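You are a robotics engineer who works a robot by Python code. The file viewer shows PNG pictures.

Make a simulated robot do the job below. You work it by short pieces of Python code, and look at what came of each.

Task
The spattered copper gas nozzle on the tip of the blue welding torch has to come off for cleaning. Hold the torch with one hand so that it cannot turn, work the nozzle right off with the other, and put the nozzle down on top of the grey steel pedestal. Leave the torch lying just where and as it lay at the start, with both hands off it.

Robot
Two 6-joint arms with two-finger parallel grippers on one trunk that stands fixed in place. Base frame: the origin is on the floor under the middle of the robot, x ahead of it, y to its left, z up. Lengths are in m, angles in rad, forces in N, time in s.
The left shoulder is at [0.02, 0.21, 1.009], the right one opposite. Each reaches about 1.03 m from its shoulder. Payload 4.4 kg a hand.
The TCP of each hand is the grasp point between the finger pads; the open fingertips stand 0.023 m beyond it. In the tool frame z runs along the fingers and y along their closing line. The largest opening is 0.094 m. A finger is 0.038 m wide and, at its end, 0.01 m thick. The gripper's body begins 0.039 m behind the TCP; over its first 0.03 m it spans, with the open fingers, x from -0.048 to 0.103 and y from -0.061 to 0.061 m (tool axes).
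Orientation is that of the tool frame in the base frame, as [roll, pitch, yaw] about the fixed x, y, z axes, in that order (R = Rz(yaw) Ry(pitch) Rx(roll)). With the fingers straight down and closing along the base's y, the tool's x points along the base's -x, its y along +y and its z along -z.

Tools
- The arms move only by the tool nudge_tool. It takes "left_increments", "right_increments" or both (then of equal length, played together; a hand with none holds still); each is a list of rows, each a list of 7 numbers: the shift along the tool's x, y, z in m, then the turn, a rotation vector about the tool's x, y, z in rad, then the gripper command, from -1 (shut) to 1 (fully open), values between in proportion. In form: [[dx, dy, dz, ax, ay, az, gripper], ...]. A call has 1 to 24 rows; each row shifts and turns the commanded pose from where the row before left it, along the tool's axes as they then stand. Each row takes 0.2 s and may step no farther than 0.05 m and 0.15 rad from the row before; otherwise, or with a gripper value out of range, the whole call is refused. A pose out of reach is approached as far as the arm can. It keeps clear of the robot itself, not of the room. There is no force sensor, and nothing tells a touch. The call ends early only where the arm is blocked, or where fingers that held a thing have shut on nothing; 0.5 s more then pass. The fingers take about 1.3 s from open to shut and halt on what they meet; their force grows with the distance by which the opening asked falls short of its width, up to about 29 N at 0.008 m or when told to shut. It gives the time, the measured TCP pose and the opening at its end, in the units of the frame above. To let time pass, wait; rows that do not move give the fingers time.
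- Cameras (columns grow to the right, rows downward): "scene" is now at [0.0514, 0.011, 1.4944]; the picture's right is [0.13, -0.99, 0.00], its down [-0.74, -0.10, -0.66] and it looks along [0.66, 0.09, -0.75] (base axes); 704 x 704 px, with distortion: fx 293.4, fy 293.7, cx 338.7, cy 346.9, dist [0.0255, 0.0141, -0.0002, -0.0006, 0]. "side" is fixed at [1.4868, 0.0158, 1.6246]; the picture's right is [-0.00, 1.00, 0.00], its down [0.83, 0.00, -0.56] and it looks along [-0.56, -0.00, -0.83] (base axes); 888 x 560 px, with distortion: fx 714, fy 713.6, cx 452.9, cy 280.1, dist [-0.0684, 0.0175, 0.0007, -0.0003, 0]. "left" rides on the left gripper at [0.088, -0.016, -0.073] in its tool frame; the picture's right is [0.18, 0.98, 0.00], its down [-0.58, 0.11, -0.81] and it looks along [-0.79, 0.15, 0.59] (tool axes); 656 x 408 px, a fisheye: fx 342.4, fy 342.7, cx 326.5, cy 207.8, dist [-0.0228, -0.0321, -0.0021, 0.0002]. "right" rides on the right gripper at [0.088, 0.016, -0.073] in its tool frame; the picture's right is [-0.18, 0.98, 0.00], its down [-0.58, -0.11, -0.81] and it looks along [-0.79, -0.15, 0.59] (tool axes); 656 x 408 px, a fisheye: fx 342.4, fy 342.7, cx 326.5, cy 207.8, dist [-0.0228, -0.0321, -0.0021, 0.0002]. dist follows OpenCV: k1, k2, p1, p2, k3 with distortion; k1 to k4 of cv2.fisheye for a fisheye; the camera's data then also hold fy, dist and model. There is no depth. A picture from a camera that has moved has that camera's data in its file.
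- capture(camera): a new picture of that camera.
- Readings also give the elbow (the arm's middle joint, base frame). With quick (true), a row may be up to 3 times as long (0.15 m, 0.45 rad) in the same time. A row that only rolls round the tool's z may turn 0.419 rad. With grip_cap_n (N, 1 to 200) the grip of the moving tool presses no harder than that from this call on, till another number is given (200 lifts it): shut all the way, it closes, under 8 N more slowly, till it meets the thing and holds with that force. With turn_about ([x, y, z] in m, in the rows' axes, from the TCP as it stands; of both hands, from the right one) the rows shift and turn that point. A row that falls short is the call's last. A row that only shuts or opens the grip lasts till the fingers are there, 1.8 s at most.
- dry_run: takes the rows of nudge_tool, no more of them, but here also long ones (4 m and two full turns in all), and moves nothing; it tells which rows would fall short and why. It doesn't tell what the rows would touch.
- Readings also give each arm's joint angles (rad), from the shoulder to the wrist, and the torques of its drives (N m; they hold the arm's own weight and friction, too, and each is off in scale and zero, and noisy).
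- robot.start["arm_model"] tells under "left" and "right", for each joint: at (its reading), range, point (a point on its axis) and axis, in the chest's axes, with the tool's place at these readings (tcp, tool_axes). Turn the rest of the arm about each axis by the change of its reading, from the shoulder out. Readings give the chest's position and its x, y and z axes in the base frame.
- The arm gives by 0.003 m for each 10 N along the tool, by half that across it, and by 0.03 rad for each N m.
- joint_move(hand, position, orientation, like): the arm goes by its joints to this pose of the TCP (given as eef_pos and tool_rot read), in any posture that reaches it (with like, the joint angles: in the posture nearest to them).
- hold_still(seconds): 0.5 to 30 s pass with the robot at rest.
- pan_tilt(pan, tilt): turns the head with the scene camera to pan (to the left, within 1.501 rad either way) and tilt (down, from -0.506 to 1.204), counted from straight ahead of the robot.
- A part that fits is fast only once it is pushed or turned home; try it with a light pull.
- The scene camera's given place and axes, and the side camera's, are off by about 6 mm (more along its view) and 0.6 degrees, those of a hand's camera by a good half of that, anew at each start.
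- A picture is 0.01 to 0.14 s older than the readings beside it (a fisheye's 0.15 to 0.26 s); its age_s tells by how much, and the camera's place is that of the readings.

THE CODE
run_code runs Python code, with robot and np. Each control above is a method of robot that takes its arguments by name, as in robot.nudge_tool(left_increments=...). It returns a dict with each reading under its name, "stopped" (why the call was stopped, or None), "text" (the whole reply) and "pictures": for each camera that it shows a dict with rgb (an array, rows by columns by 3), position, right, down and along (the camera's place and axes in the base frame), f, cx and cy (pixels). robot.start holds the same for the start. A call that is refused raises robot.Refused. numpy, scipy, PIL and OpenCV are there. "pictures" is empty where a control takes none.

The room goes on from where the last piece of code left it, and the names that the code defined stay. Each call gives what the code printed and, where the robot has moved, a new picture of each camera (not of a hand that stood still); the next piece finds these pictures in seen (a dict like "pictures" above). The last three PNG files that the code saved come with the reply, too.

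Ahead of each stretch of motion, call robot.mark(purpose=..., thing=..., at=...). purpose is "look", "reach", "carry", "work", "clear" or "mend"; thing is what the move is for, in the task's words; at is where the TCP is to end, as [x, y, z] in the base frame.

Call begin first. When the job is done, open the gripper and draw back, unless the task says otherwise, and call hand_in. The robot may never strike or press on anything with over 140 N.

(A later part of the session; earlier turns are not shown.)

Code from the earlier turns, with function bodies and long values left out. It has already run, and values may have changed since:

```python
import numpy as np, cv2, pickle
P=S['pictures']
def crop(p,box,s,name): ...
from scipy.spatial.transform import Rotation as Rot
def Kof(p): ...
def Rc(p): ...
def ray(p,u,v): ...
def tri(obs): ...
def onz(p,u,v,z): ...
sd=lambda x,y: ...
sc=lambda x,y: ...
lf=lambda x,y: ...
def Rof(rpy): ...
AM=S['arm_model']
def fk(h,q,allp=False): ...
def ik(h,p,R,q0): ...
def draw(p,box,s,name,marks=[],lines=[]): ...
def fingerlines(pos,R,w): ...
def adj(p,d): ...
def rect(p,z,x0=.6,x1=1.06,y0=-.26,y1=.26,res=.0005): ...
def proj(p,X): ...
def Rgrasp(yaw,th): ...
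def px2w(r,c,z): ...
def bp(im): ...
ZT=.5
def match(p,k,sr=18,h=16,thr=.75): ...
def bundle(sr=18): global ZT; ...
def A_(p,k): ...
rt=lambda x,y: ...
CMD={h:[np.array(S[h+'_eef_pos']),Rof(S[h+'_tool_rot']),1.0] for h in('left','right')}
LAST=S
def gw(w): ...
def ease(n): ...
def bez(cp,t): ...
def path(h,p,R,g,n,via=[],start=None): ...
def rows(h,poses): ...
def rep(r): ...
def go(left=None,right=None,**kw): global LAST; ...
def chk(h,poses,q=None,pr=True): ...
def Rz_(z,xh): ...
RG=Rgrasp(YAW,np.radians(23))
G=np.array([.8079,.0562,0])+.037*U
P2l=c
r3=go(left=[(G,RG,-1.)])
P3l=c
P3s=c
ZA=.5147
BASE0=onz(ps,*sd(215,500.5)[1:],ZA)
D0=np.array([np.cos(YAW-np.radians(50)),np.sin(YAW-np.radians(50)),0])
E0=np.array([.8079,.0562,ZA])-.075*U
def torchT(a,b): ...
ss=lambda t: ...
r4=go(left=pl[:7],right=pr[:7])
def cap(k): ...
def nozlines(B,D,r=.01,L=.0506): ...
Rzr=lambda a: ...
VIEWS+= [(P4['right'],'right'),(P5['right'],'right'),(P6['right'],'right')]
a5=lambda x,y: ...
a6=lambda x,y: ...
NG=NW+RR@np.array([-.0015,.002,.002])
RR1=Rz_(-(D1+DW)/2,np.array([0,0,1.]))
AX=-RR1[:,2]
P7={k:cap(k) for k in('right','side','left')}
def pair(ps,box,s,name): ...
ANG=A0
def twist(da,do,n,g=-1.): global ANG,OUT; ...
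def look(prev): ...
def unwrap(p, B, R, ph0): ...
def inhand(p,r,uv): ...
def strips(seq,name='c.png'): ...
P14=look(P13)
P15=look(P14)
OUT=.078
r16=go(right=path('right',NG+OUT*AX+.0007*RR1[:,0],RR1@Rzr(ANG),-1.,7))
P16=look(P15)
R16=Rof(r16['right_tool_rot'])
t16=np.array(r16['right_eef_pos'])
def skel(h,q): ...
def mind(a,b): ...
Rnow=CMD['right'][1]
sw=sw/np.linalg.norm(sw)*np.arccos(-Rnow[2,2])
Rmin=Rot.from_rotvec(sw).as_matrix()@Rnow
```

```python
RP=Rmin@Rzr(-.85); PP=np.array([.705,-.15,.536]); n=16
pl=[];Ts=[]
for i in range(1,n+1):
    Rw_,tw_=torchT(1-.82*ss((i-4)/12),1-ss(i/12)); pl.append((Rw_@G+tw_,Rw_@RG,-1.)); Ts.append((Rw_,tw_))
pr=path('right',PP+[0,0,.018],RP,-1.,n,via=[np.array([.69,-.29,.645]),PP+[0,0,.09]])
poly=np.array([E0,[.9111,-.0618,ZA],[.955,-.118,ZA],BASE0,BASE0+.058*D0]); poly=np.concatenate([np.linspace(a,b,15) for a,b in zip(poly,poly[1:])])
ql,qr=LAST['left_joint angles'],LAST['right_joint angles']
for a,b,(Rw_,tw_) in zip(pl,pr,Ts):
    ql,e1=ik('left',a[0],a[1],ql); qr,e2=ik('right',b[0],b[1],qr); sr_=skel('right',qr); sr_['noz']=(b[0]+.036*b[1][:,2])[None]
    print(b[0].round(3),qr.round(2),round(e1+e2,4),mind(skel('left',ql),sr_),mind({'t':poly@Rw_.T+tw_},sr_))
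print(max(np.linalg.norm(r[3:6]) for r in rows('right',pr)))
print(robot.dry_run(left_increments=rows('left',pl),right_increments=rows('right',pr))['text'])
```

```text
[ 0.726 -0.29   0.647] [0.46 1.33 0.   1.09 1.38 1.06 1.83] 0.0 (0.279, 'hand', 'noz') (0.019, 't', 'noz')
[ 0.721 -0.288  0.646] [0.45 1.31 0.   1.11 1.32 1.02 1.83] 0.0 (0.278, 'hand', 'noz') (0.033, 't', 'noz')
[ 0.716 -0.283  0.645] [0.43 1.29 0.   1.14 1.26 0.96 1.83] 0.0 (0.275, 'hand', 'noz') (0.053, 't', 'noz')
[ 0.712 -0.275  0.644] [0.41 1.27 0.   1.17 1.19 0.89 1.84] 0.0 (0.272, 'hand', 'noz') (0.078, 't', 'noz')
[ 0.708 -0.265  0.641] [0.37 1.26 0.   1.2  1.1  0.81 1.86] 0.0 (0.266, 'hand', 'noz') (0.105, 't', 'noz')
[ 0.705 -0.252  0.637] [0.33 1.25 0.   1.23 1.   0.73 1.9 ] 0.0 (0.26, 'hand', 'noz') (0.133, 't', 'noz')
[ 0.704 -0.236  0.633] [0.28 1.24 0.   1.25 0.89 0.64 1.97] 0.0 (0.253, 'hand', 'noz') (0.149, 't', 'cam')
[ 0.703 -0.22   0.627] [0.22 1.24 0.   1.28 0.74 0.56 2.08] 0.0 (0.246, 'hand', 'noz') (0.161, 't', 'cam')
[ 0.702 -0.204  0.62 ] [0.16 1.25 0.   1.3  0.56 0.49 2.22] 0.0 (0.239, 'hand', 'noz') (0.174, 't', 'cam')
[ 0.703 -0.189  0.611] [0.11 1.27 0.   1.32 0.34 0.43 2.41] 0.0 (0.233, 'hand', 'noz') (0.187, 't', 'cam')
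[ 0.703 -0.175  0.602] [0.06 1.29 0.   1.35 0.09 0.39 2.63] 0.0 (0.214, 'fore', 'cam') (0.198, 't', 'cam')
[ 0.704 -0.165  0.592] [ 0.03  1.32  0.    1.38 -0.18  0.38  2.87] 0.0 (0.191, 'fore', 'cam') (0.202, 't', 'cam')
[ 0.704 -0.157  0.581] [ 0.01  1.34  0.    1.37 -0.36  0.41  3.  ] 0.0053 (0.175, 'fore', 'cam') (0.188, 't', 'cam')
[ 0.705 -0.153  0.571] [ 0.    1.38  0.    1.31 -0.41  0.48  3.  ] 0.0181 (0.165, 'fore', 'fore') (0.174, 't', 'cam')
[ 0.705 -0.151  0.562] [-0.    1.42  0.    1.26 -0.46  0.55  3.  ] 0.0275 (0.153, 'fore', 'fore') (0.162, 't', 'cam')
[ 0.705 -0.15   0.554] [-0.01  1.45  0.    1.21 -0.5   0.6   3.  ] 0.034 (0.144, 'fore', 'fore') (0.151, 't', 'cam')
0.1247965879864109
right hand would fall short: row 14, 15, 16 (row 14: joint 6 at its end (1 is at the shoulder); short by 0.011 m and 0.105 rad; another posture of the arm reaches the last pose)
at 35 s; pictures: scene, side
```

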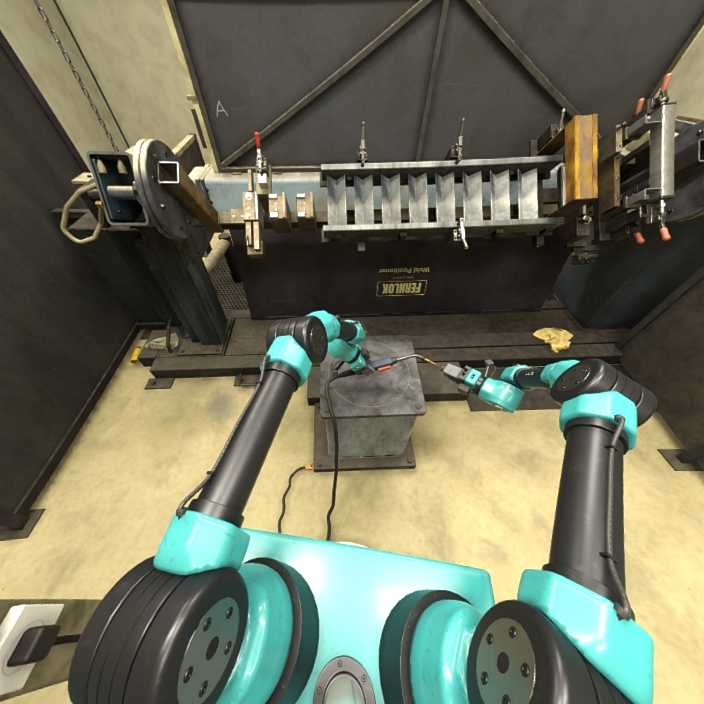

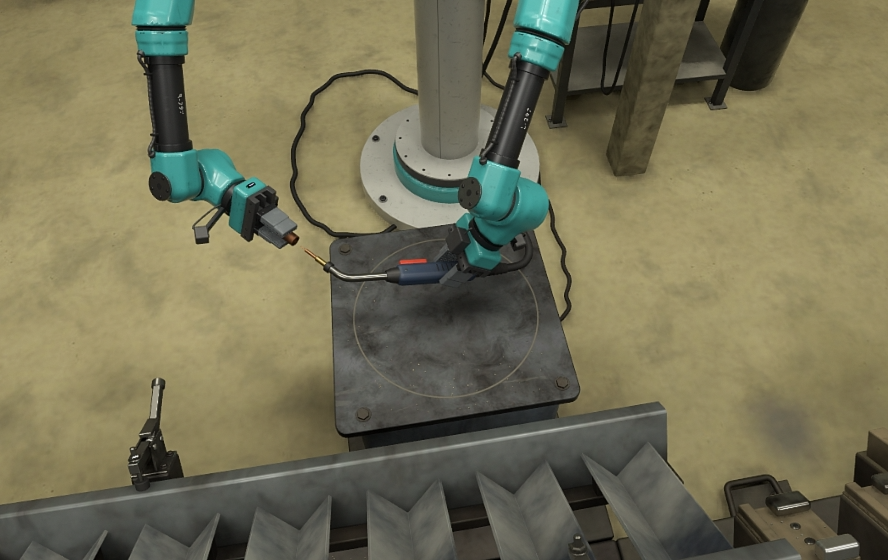

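```python
def plan(roll,n):
    RP=Rmin@Rzr(roll); pl=[];Ts=[]
    for i in range(1,n+1):
        Rw_,tw_=torchT(1-.82*ss((i-5)/(n-5)),1-ss(i/13)); pl.append((Rw_@G+tw_,Rw_@RG,-1.)); Ts.append((Rw_,tw_))
    pr=path('right',PP+[0,0,.018],RP,-1.,n,via=[np.array([.69,-.29,.645]),PP+[0,0,.09]])
    ql,qr=LAST['left_joint angles'],LAST['right_joint angles']; m=[];qs=[];mt=[];es=[]
    for a,b,(Rw_,tw_) in zip(pl,pr,Ts):
        ql,e1=ik('left',a[0],a[1],ql); qr,e2=ik('right',b[0],b[1],qr); sr_=skel('right',qr); sr_['noz']=(b[0]+.036*b[1][:,2])[None]
        m.append(mind(skel('left',ql),sr_)); qs.append(qr); mt.append(mind({'t':poly@Rw_.T+tw_},sr_)[0]); es.append(e1+e2)
    print(roll,n,min(m),mt[:6],min(mt[4:]),qr.round(2),'min q5',np.min(qs,0)[5].round(2),'max dq',abs(np.diff(qs,axis=0)).max().round(2),round(max(es),4),max(np.linalg.norm(r[3:6]) for r in rows('right',pr)).round(3))
    return pl,pr,RP
for roll,n in[(-1.4,17),(-1.8,19),(-2.1,21),(-2.5,23)]: plan(roll,n)
```

```text
-1.4 17 (0.132, 'fore', 'cam') [0.019, 0.031, 0.049, 0.072, 0.097, 0.123] 0.097 [-0.01  1.41  0.    1.37 -0.79  0.5   2.8 ] min q5 0.47 max dq 0.2 0.0 0.139
-1.8 19 (0.131, 'fore', 'cam') [0.018, 0.03, 0.048, 0.07, 0.095, 0.121] 0.095 [-0.01  1.41  0.    1.37 -0.79  0.5   2.4 ] min q5 0.5 max dq 0.17 0.0 0.142
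-2.1 21 (0.138, 'fore', 'cam') [0.018, 0.03, 0.047, 0.069, 0.093, 0.119] 0.093 [-0.01  1.41  0.    1.37 -0.79  0.5   2.1 ] min q5 0.5 max dq 0.15 0.0 0.141
-2.5 23 (0.15, 'fore', 'fore') [0.018, 0.029, 0.046, 0.068, 0.092, 0.118] 0.092 [-0.01  1.41  0.    1.37 -0.8   0.5   1.7 ] min q5 0.5 max dq 0.14 0.0 0.144
at 35 s; pictures: none, as the robot has not moved
```

```python
pl,pr,RP=plan(-1.45,17)
t=robot.dry_run(left_increments=rows('left',pl+[(G,RG,-1.)]),right_increments=rows('right',pr+[(PP,RP,-1.)]))['text']; print(t)
if 'every row' in t:
    robot.mark(purpose='carry',thing='copper gas nozzle',at=PP.tolist())
    r17=go(left=pl,right=pr)
    P17=look(P16)
    R17=Rof(r17['right_tool_rot']); t17=np.array(r17['right_eef_pos'])
    draw(A_(P17['side'],'side'),(320,200,430,290),9,'b.png',lines=nozlines(t17+.036*R17[:,2],-R17[:,2]))
```

```text
-1.45 17 (0.132, 'fore', 'cam') [0.019, 0.031, 0.049, 0.072, 0.097, 0.124] 0.097 [-0.01  1.41  0.    1.37 -0.79  0.5   2.75] min q5 0.48 max dq 0.2 0.0 0.141
every row is in reach
t 39.2 stopped None
left [0.831  0.0265 0.5408] err [-0.0005 -0.0023 -0.0004] [-0.0005 -0.0047 -0.0046] w 0.0359 
   q [-0.108, 1.723, 0.0, 0.602, -0.059, 0.527, -0.764] tq [-16.31, -44.91, -4.28, -5.99, -1.22, -1.17, -0.38]
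right [ 0.7032 -0.1478  0.5541] err [-0.0018  0.0022  0.0001] [-0.0042 -0.0042 -0.0034] w 0.0173 
   q [-0.017, 1.412, 0.0, 1.379, -0.819, 0.496, 2.773] tq [-11.44, -40.74, 0.34, -5.0, -0.47, 0.01, -0.08]
at 39 s; pictures: scene, right, left, side, a.png, c.png, b.png
```

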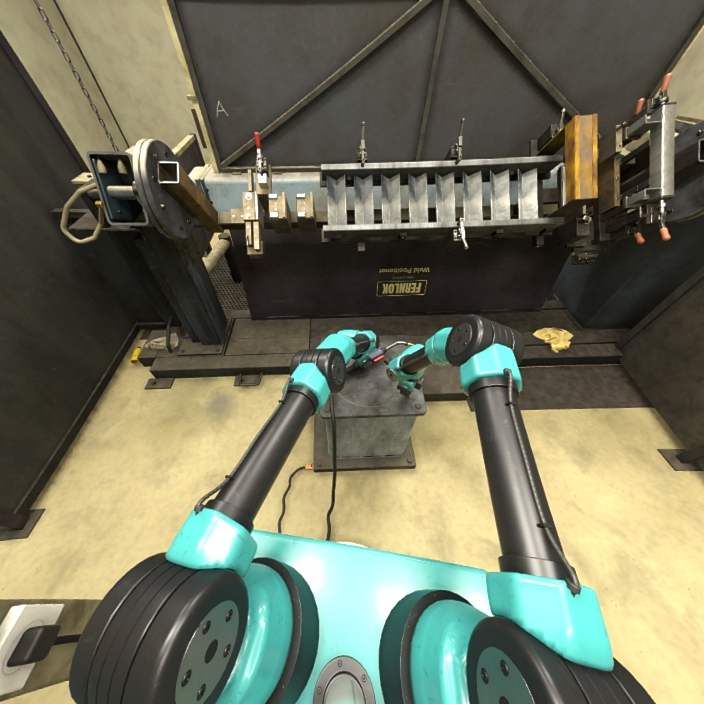

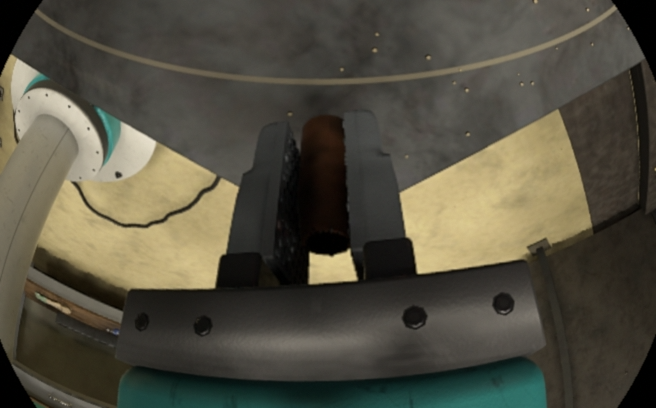

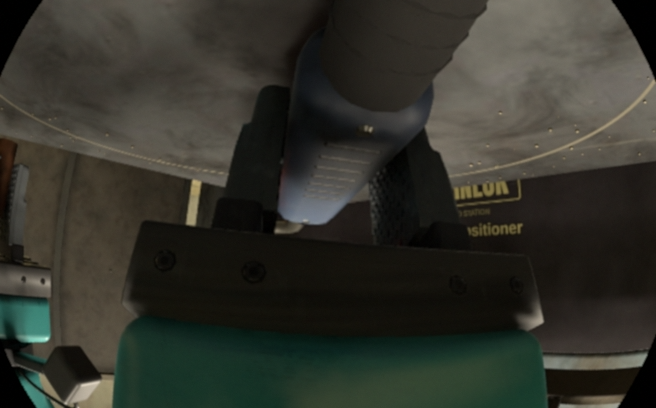

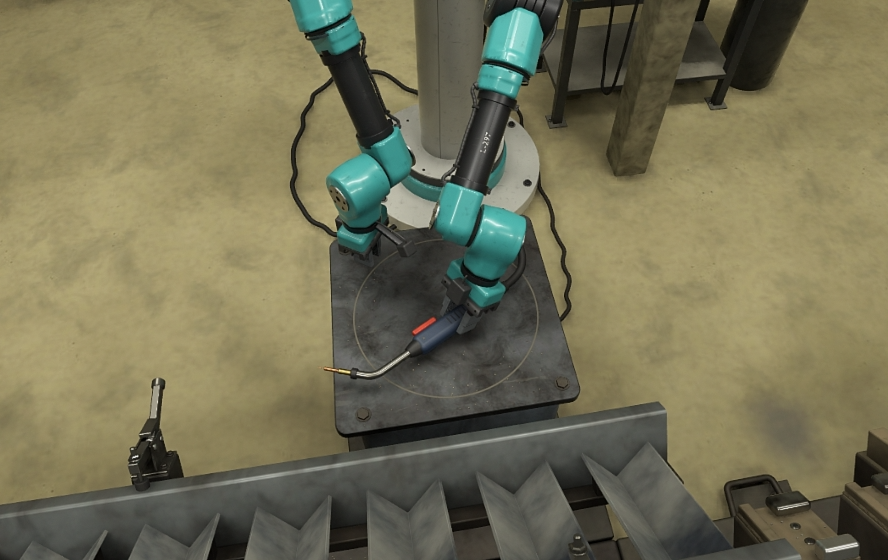

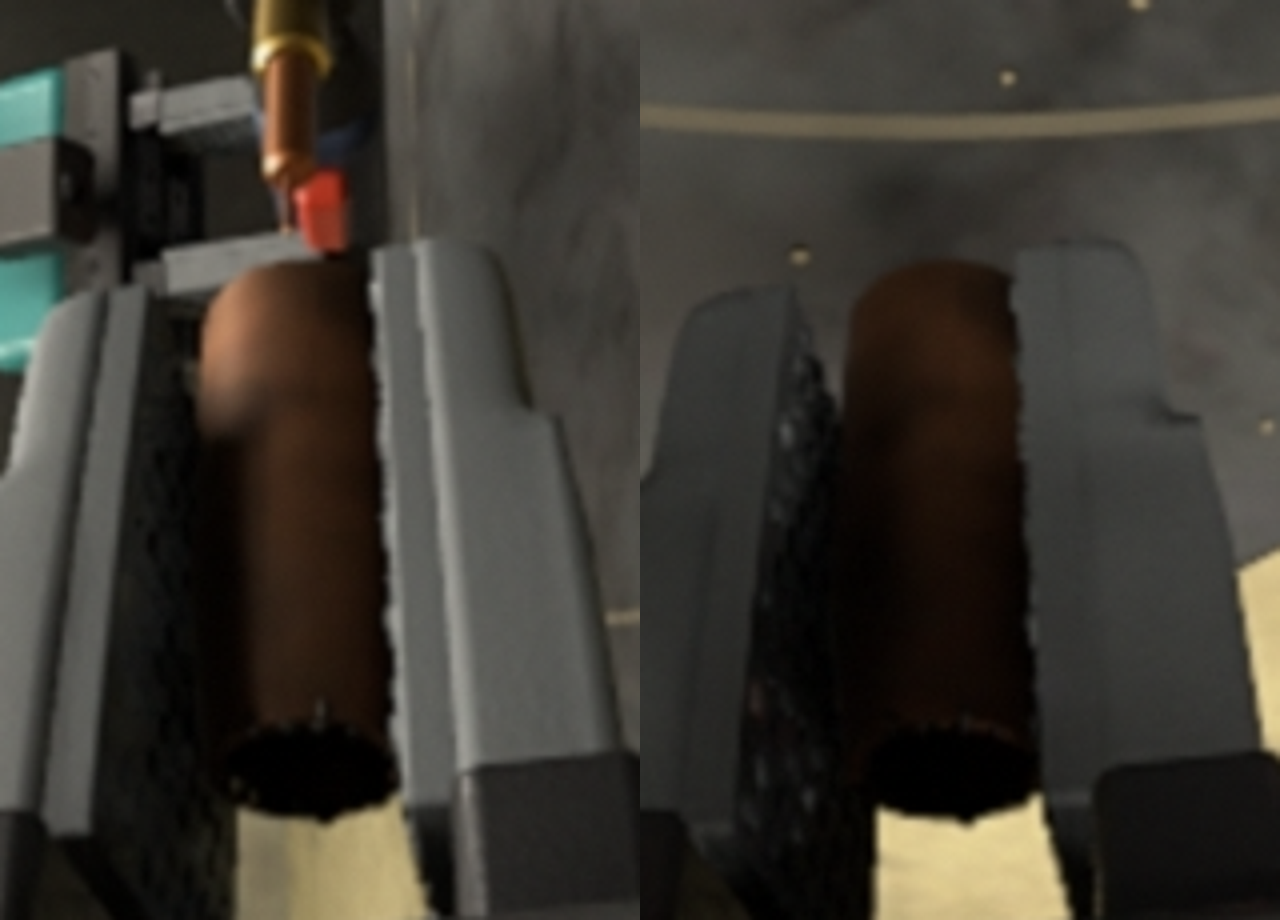

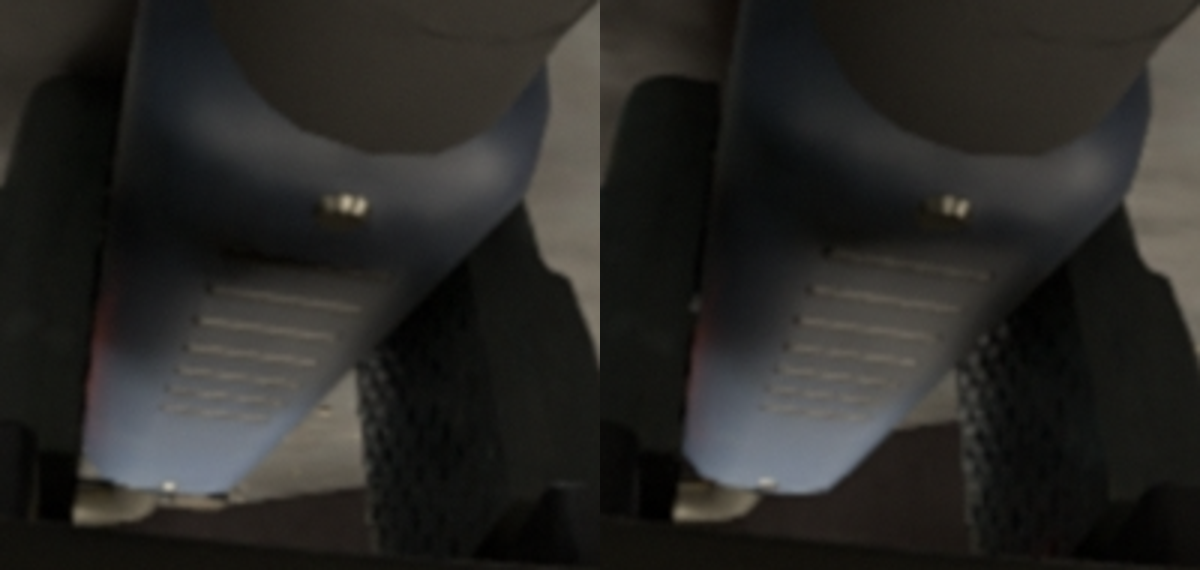

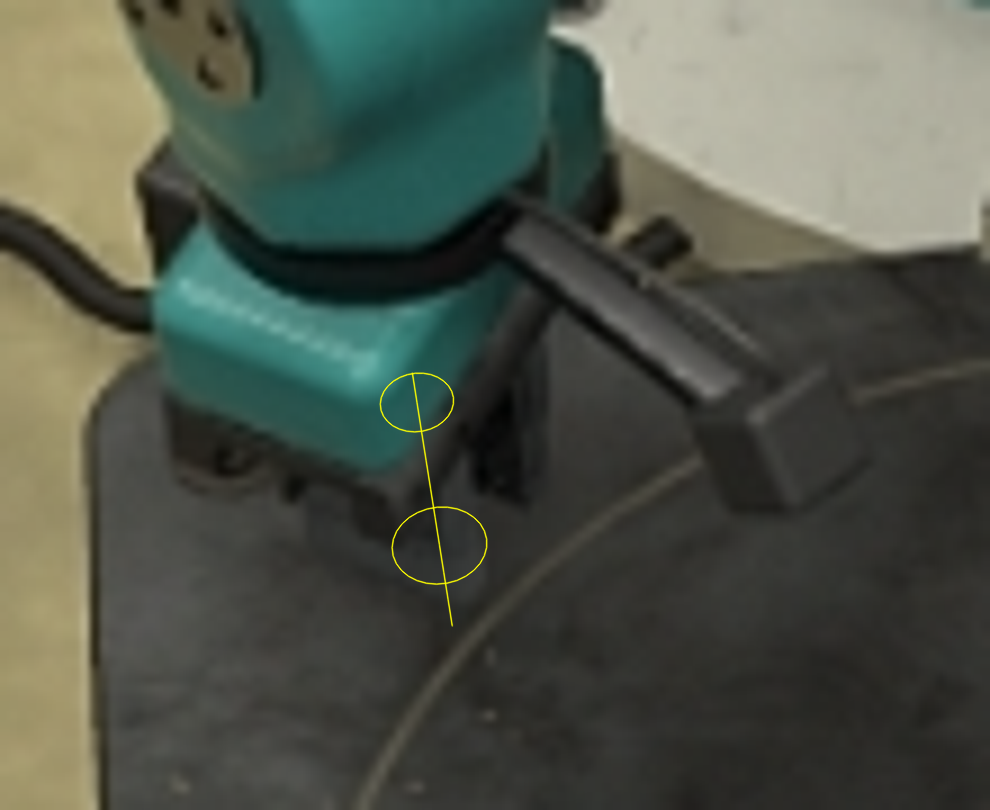

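```python
PP2=PP-[0,0,.0008]
r18=go(left=path('left',G+[0,0,.0003],RG,-1.,6),right=path('right',PP2,RP,-1.,5)+[(PP2,RP,-1.)])
P18=look(P17)
pair([P['side'],P3s,P18['side']],(315,290,495,400),3,'b.png')
pair([P3l,P18['left']],(0,0,656,260),1,'c.png')
VIEWS.append((P18['right'],'right'))
p=A_(P18['right'],'right'); print('base edge on table',(onz(p,324.5,114.7,ZT)-r18['right_eef_pos'])@Rof(r18['right_tool_rot']))
```

```text
t 40.8 stopped None
left [0.832  0.0262 0.5298] err [-0.     -0.0019 -0.001 ] [-0.0018 -0.0034 -0.0045] w 0.0359 
   q [-0.11, 1.789, 0.0, 0.476, -0.106, 0.625, -0.723] tq [-15.5, -44.53, -3.75, -6.83, -1.38, -1.13, -0.27]
right [ 0.7038 -0.15    0.5364] err [-0.0012  0.      0.0012] [-0.0042 -0.0042 -0.0034] w 0.0173 
   q [-0.007, 1.445, 0.0, 1.346, -0.824, 0.492, 2.768] tq [-12.32, -38.67, 0.57, -4.36, -0.49, 0.06, -0.11]
base edge on table [0.0089 0.0007 0.0366]
at 41 s; pictures: scene, right, left, side, a.png, b.png, c.png
```

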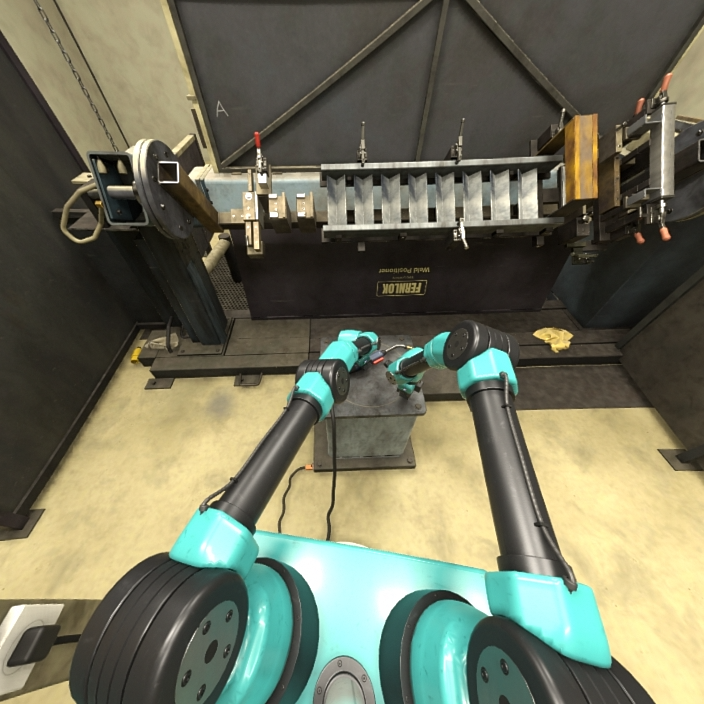

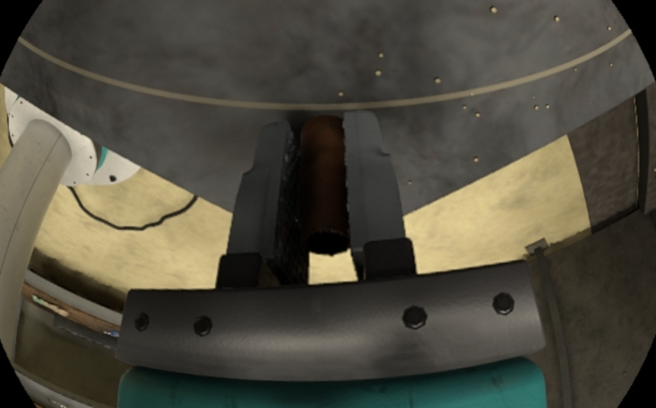

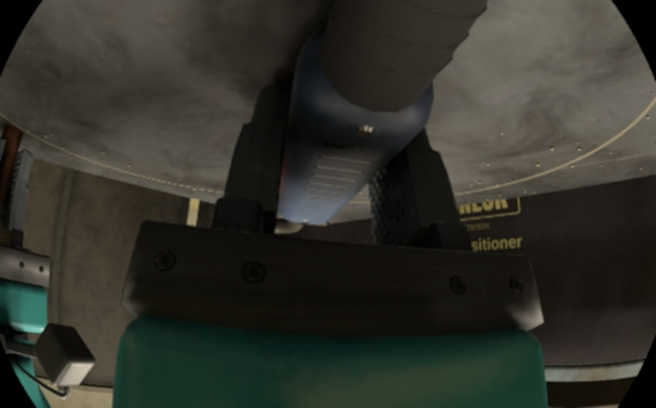

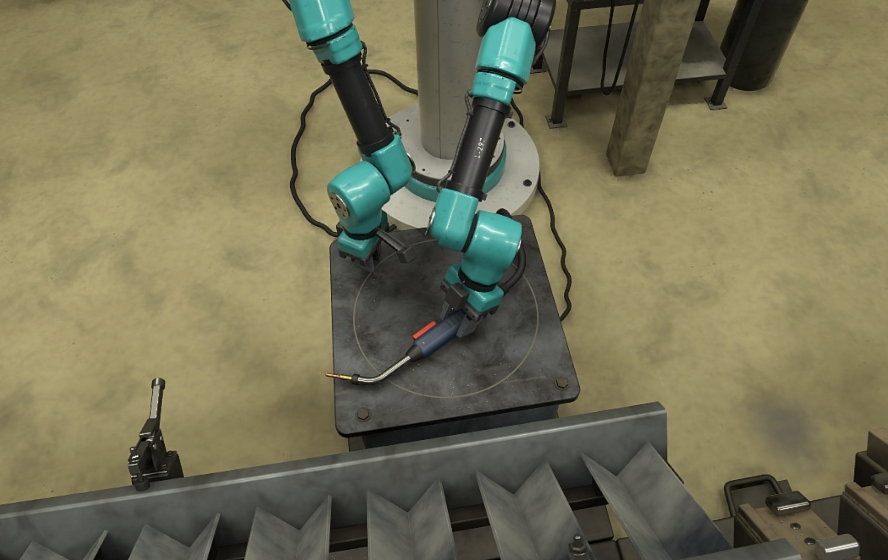

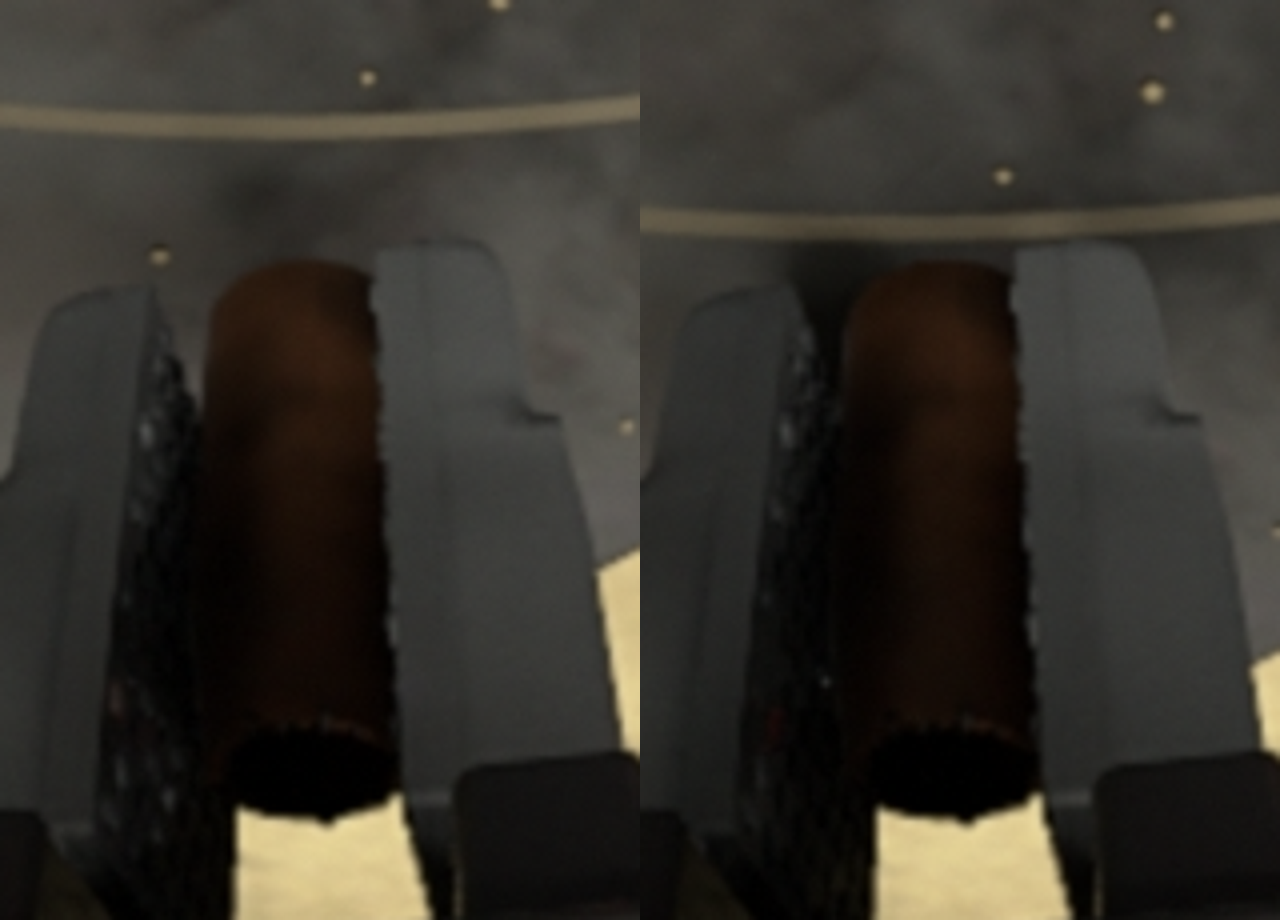

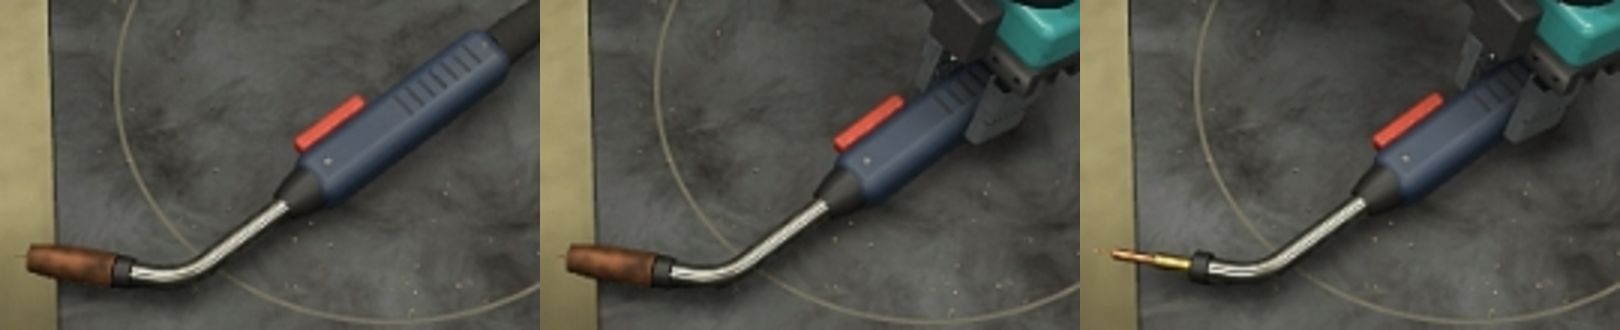

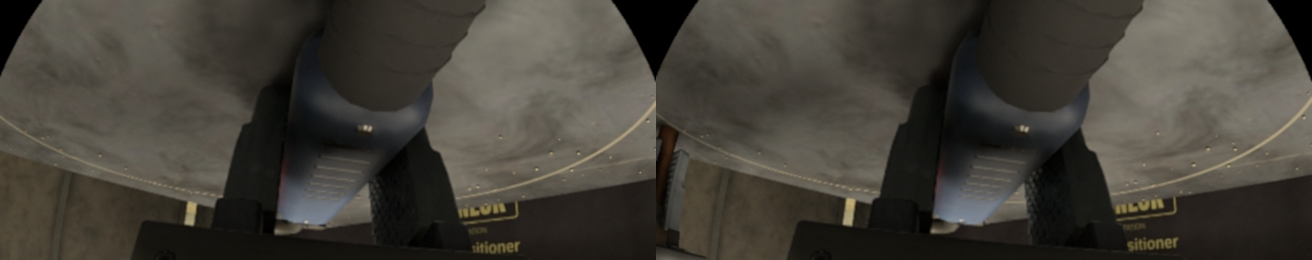

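```python
G2=G+[.0004,0,-.0009]; RG2=Rot.from_rotvec([.003,.005,.005]).as_matrix()@RG
robot.mark(purpose='clear',thing='copper gas nozzle',at=PP2.tolist())
r19=go(left=path('left',G2,RG2,-1.,4),right=[(PP2,RP,gw(w)) for w in(.016,.022,.032,.046)])
P19=look(P18)
pair([P['side'],P3s,P19['side']],(315,290,495,400),3,'b.png')
pair([P3l,P19['left']],(0,0,656,260),1,'c.png')
```

```text
t 42.0 stopped None
left [0.8324 0.0263 0.5296] err [-0.     -0.0018  0.    ] [-0.0038 -0.005  -0.0034] w 0.0359 
   q [-0.11, 1.794, 0.0, 0.466, -0.112, 0.632, -0.712] tq [-14.95, -42.47, -3.57, -5.21, -1.15, -0.99, -0.53]
right [ 0.7042 -0.1499  0.5355] err [-0.0008  0.0001  0.0003] [-0.0033 -0.0024 -0.0034] w 0.0463 
   q [-0.005, 1.449, 0.0, 1.342, -0.822, 0.492, 2.765] tq [-12.15, -39.76, -0.21, -5.04, -0.36, 0.09, 0.06]
at 42 s; pictures: scene, right, side, a.png, b.png, c.png
```

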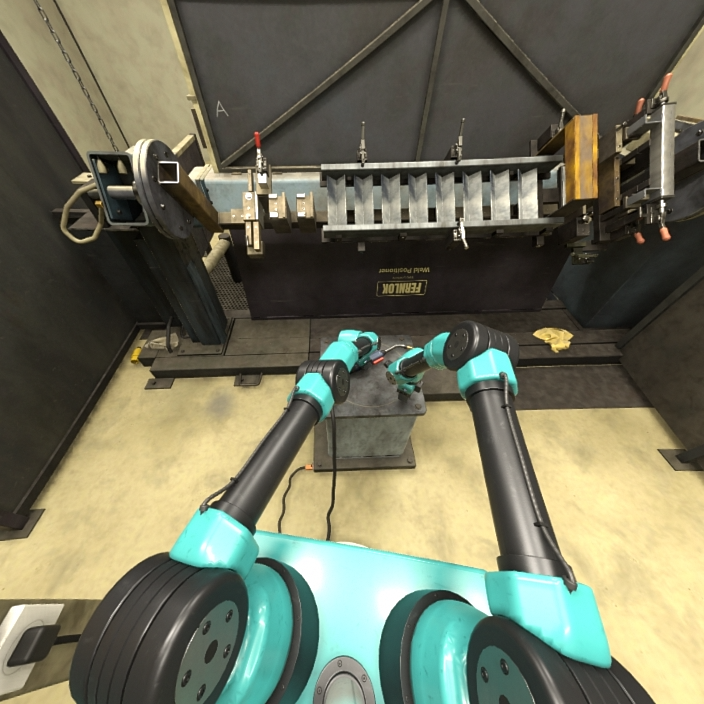

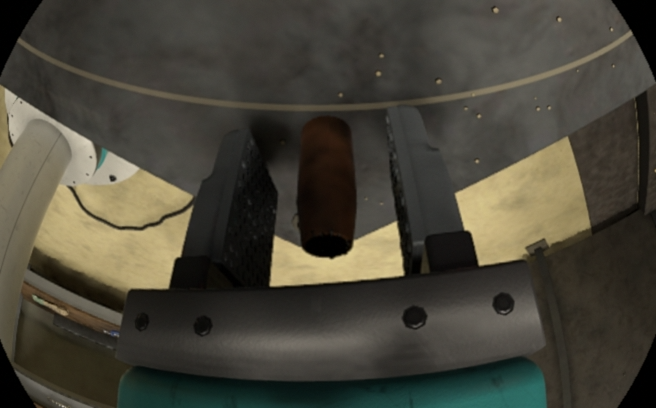

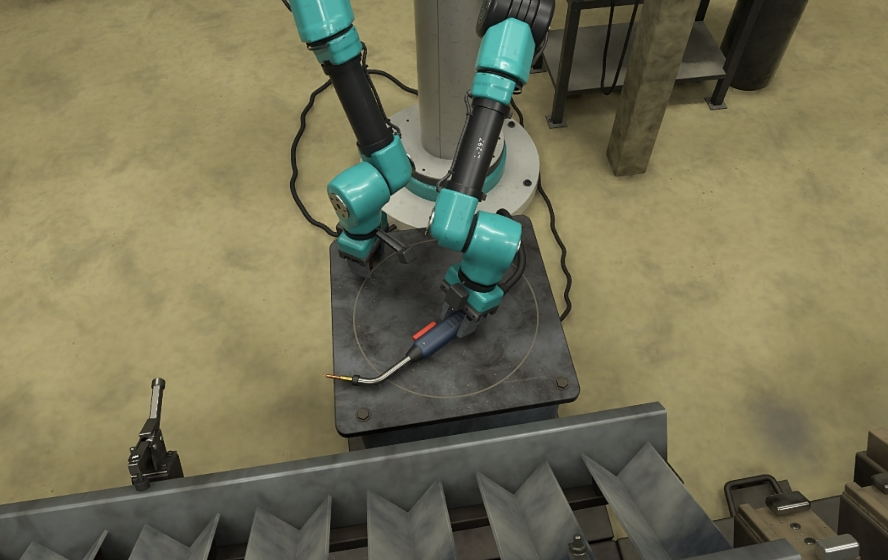

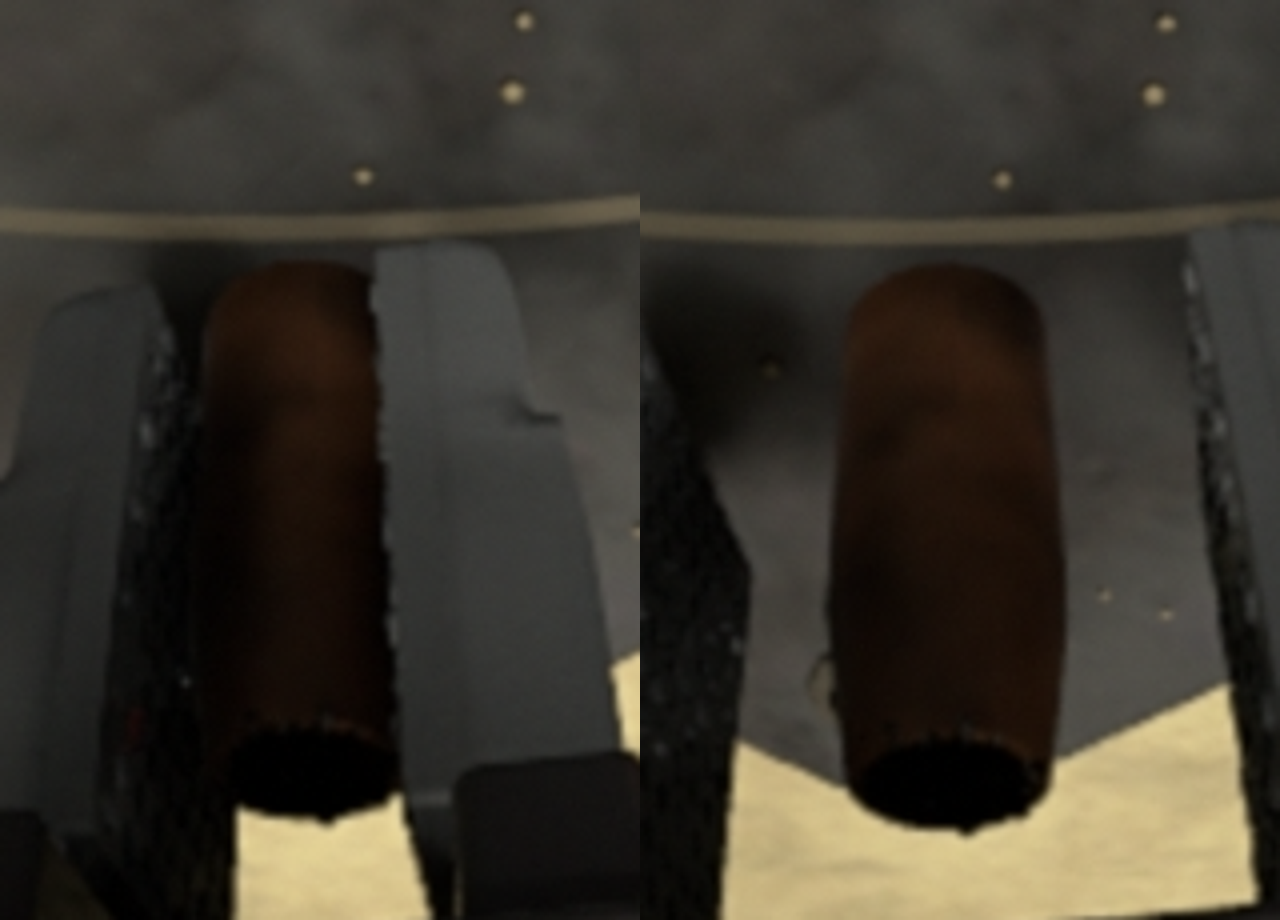

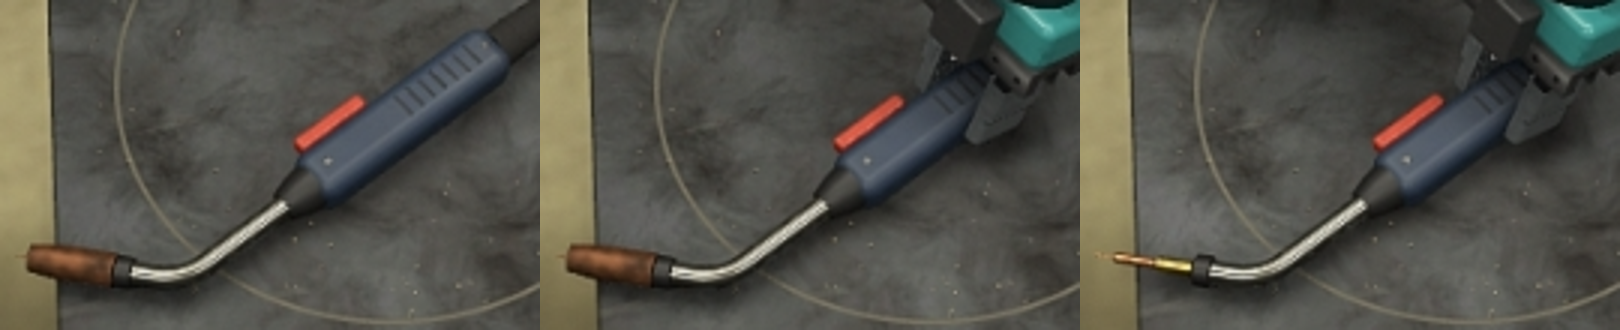

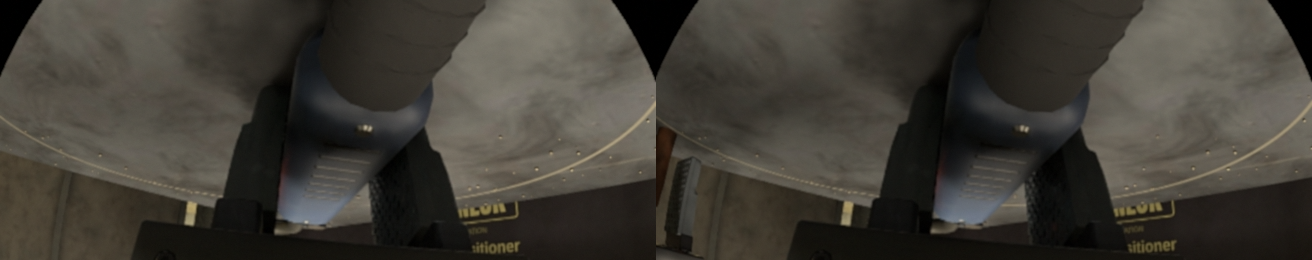

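```python
RE=np.array([.69,-.26,.68])
pr=path('right',RE,RP,1.,9,via=[PP2+[0,0,.05],PP2+[0,-.01,.09]])
pl=[(G2,RG2,gw(w)) for w in(.033,.038,.044,.052,.06,.06,.06,.06,.06)]
qr=LAST['right_joint angles']
for b in pr:
    qr,e=ik('right',b[0],b[1],qr); print((b[0]-PP2).round(3),qr[6].round(2),mind(skel('left',LAST['left_joint angles']),skel('right',qr)))
t=robot.dry_run(left_increments=rows('left',pl),right_increments=rows('right',pr))['text']; print(t)
if 'every row' in t:
    robot.mark(purpose='clear',thing='copper gas nozzle',at=RE.tolist())
    r20=go(left=pl,right=pr)
    P20={k:cap(k) for k in('side','left')}
    pair([P['side'],P20['side']],(315,230,515,400),4,'b.png')
    pair([P2l,P20['left']],(0,0,656,260),1,'c.png')
```

```text
[-0.    -0.     0.011] 2.75 (0.129, 'fore', 'cam')
[-0.    -0.001  0.025] 2.74 (0.119, 'fore', 'cam')
[-0.    -0.005  0.042] 2.74 (0.111, 'fore', 'cam')
[-0.001 -0.012  0.061] 2.73 (0.108, 'fore', 'cam')
[-0.003 -0.024  0.08 ] 2.71 (0.113, 'fore', 'cam')
[-0.005 -0.043  0.099] 2.69 (0.129, 'fore', 'cam')
[-0.008 -0.066  0.117] 2.66 (0.152, 'fore', 'cam')
[-0.012 -0.09   0.133] 2.62 (0.177, 'fore', 'cam')
[-0.015 -0.11   0.145] 2.58 (0.2, 'fore', 'cam')
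every row is in reach
t 44.2 stopped None
left [0.8333 0.0263 0.5286] err [ 0.0009 -0.0018 -0.001 ] [-0.0044  0.0018  0.0013] w 0.0598 
   q [-0.11, 1.815, 0.0, 0.417, -0.105, 0.667, -0.714] tq [-13.43, -39.3, -4.48, -4.34, -0.95, -0.41, -0.03]
right [ 0.6882 -0.2567  0.6806] err [-0.0018  0.0033  0.0006] [-0.0027 -0.006   0.0006] w 0.094 
   q [0.066, 1.105, 0.0, 1.604, -0.754, 0.529, 2.609] tq [-11.62, -38.14, 0.6, -5.56, -0.59, 0.18, -0.09]
at 44 s; pictures: scene, right, left, side, b.png, c.png
```

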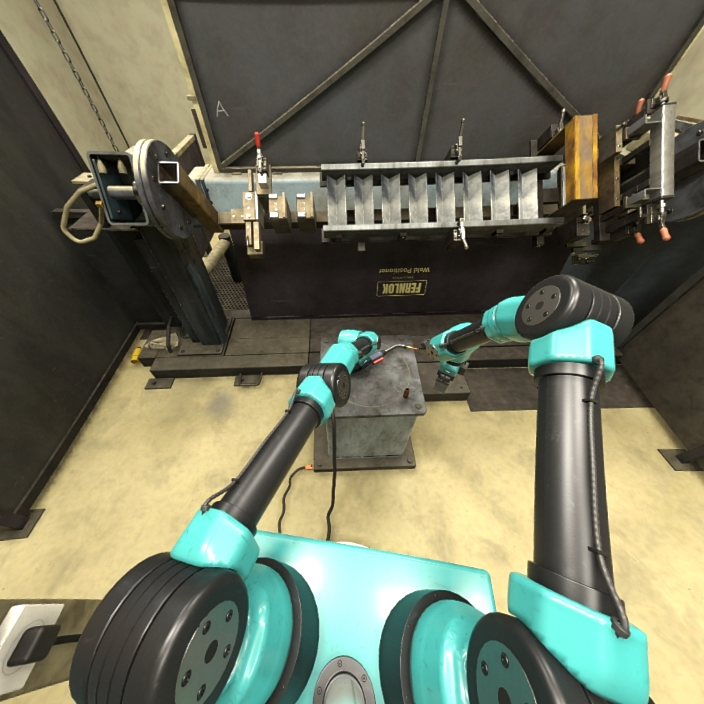

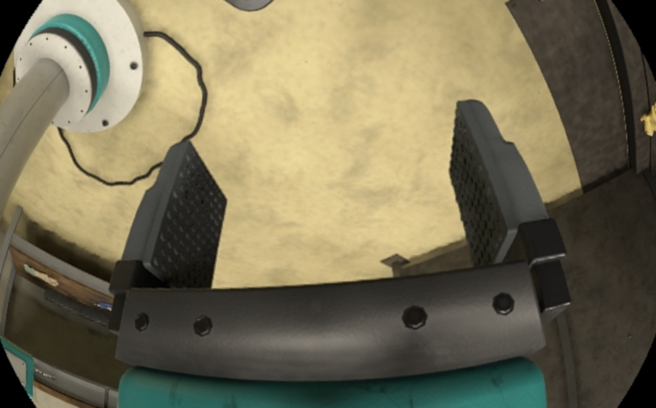

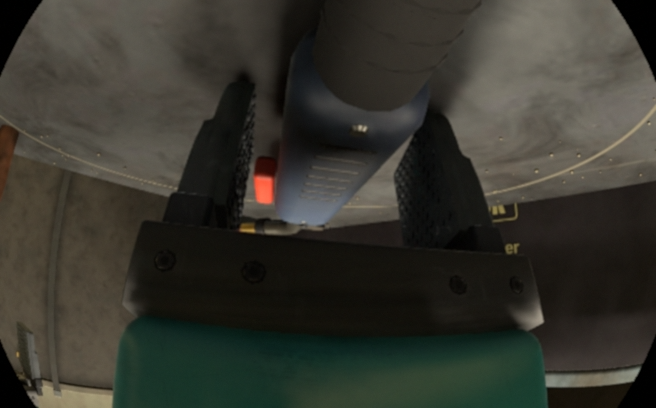

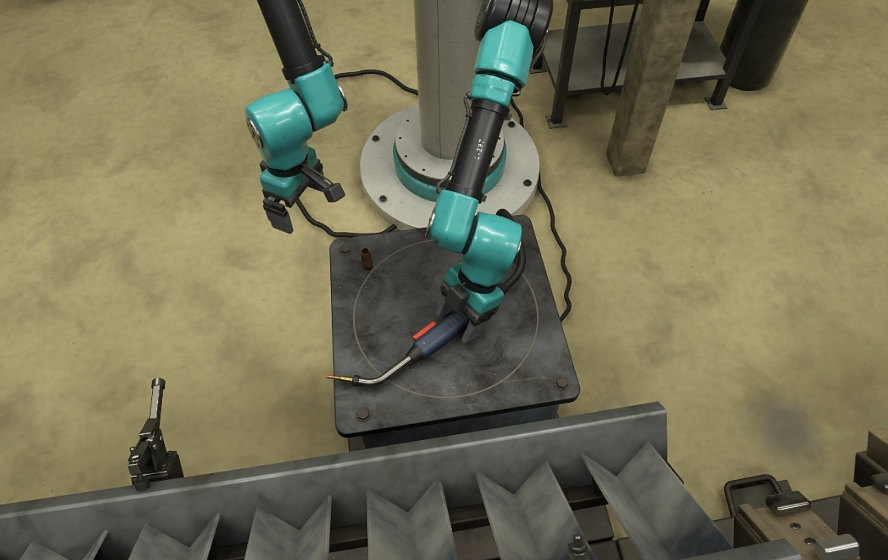

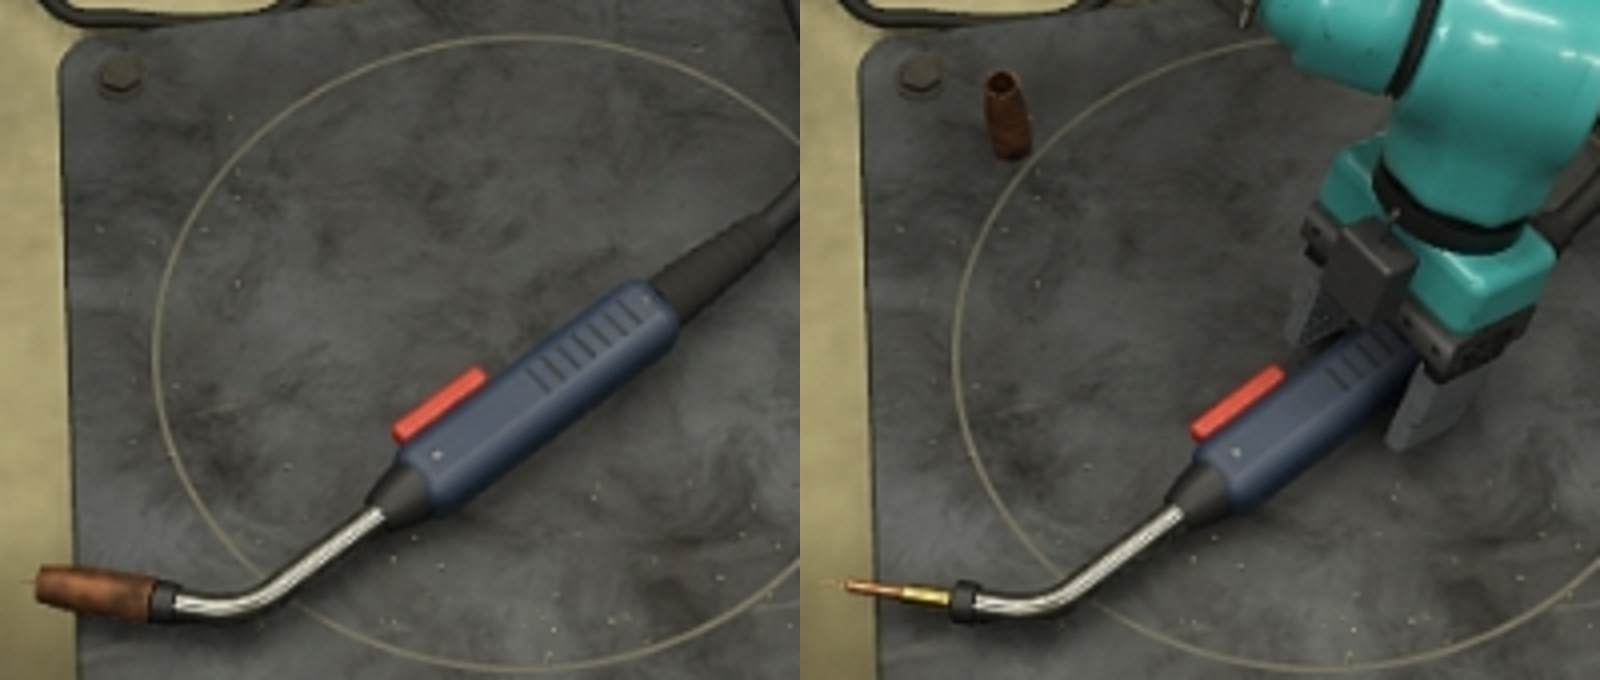

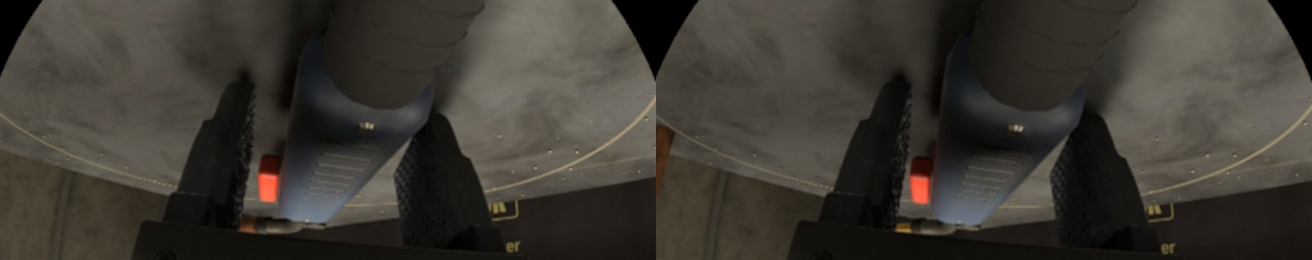

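```python
LE=np.array([.73,.2,.72])
pl=path('left',LE,Rgrasp(np.radians(-35),np.radians(12)),1.,10,via=[G2-.06*RG[:,2],G2-.14*RG[:,2]])
t=robot.dry_run(left_increments=rows('left',pl))['text']; print(t,max(np.linalg.norm(r[:3]) for r in rows('left',pl)))
if 'every row' in t:
    robot.mark(purpose='clear',thing='blue welding torch',at=LE.tolist())
    r21=go(left=pl)
    P21={k:cap(k) for k in('side','scene')}
    pair([P['side'],P21['side']],(315,200,585,440),3,'b.png')
    pair([P['scene'],P21['scene']],(270,325,440,545),4,'c.png')
```

```text
every row is in reach 0.038915879593811056
t 46.7 stopped None
left [0.728  0.1976 0.7185] err [-0.002  -0.0024 -0.0015] [0.0024 0.0025 0.0014] w 0.0921 
   q [-0.01, 1.084, 0.0, 1.58, -0.658, 0.38, -0.028] tq [-11.99, -34.94, -3.98, -1.96, -0.87, -0.29, 0.01]
right [ 0.688  -0.2569  0.6806] err [-0.002   0.0031  0.0006] [-0.0046 -0.0052  0.0006] w 0.094 
   q [0.066, 1.105, 0.0, 1.604, -0.754, 0.529, 2.609] tq [-10.3, -38.15, 0.28, -4.94, -0.49, 0.11, -0.01]
at 47 s; pictures: scene, left, side, b.png, c.png
```

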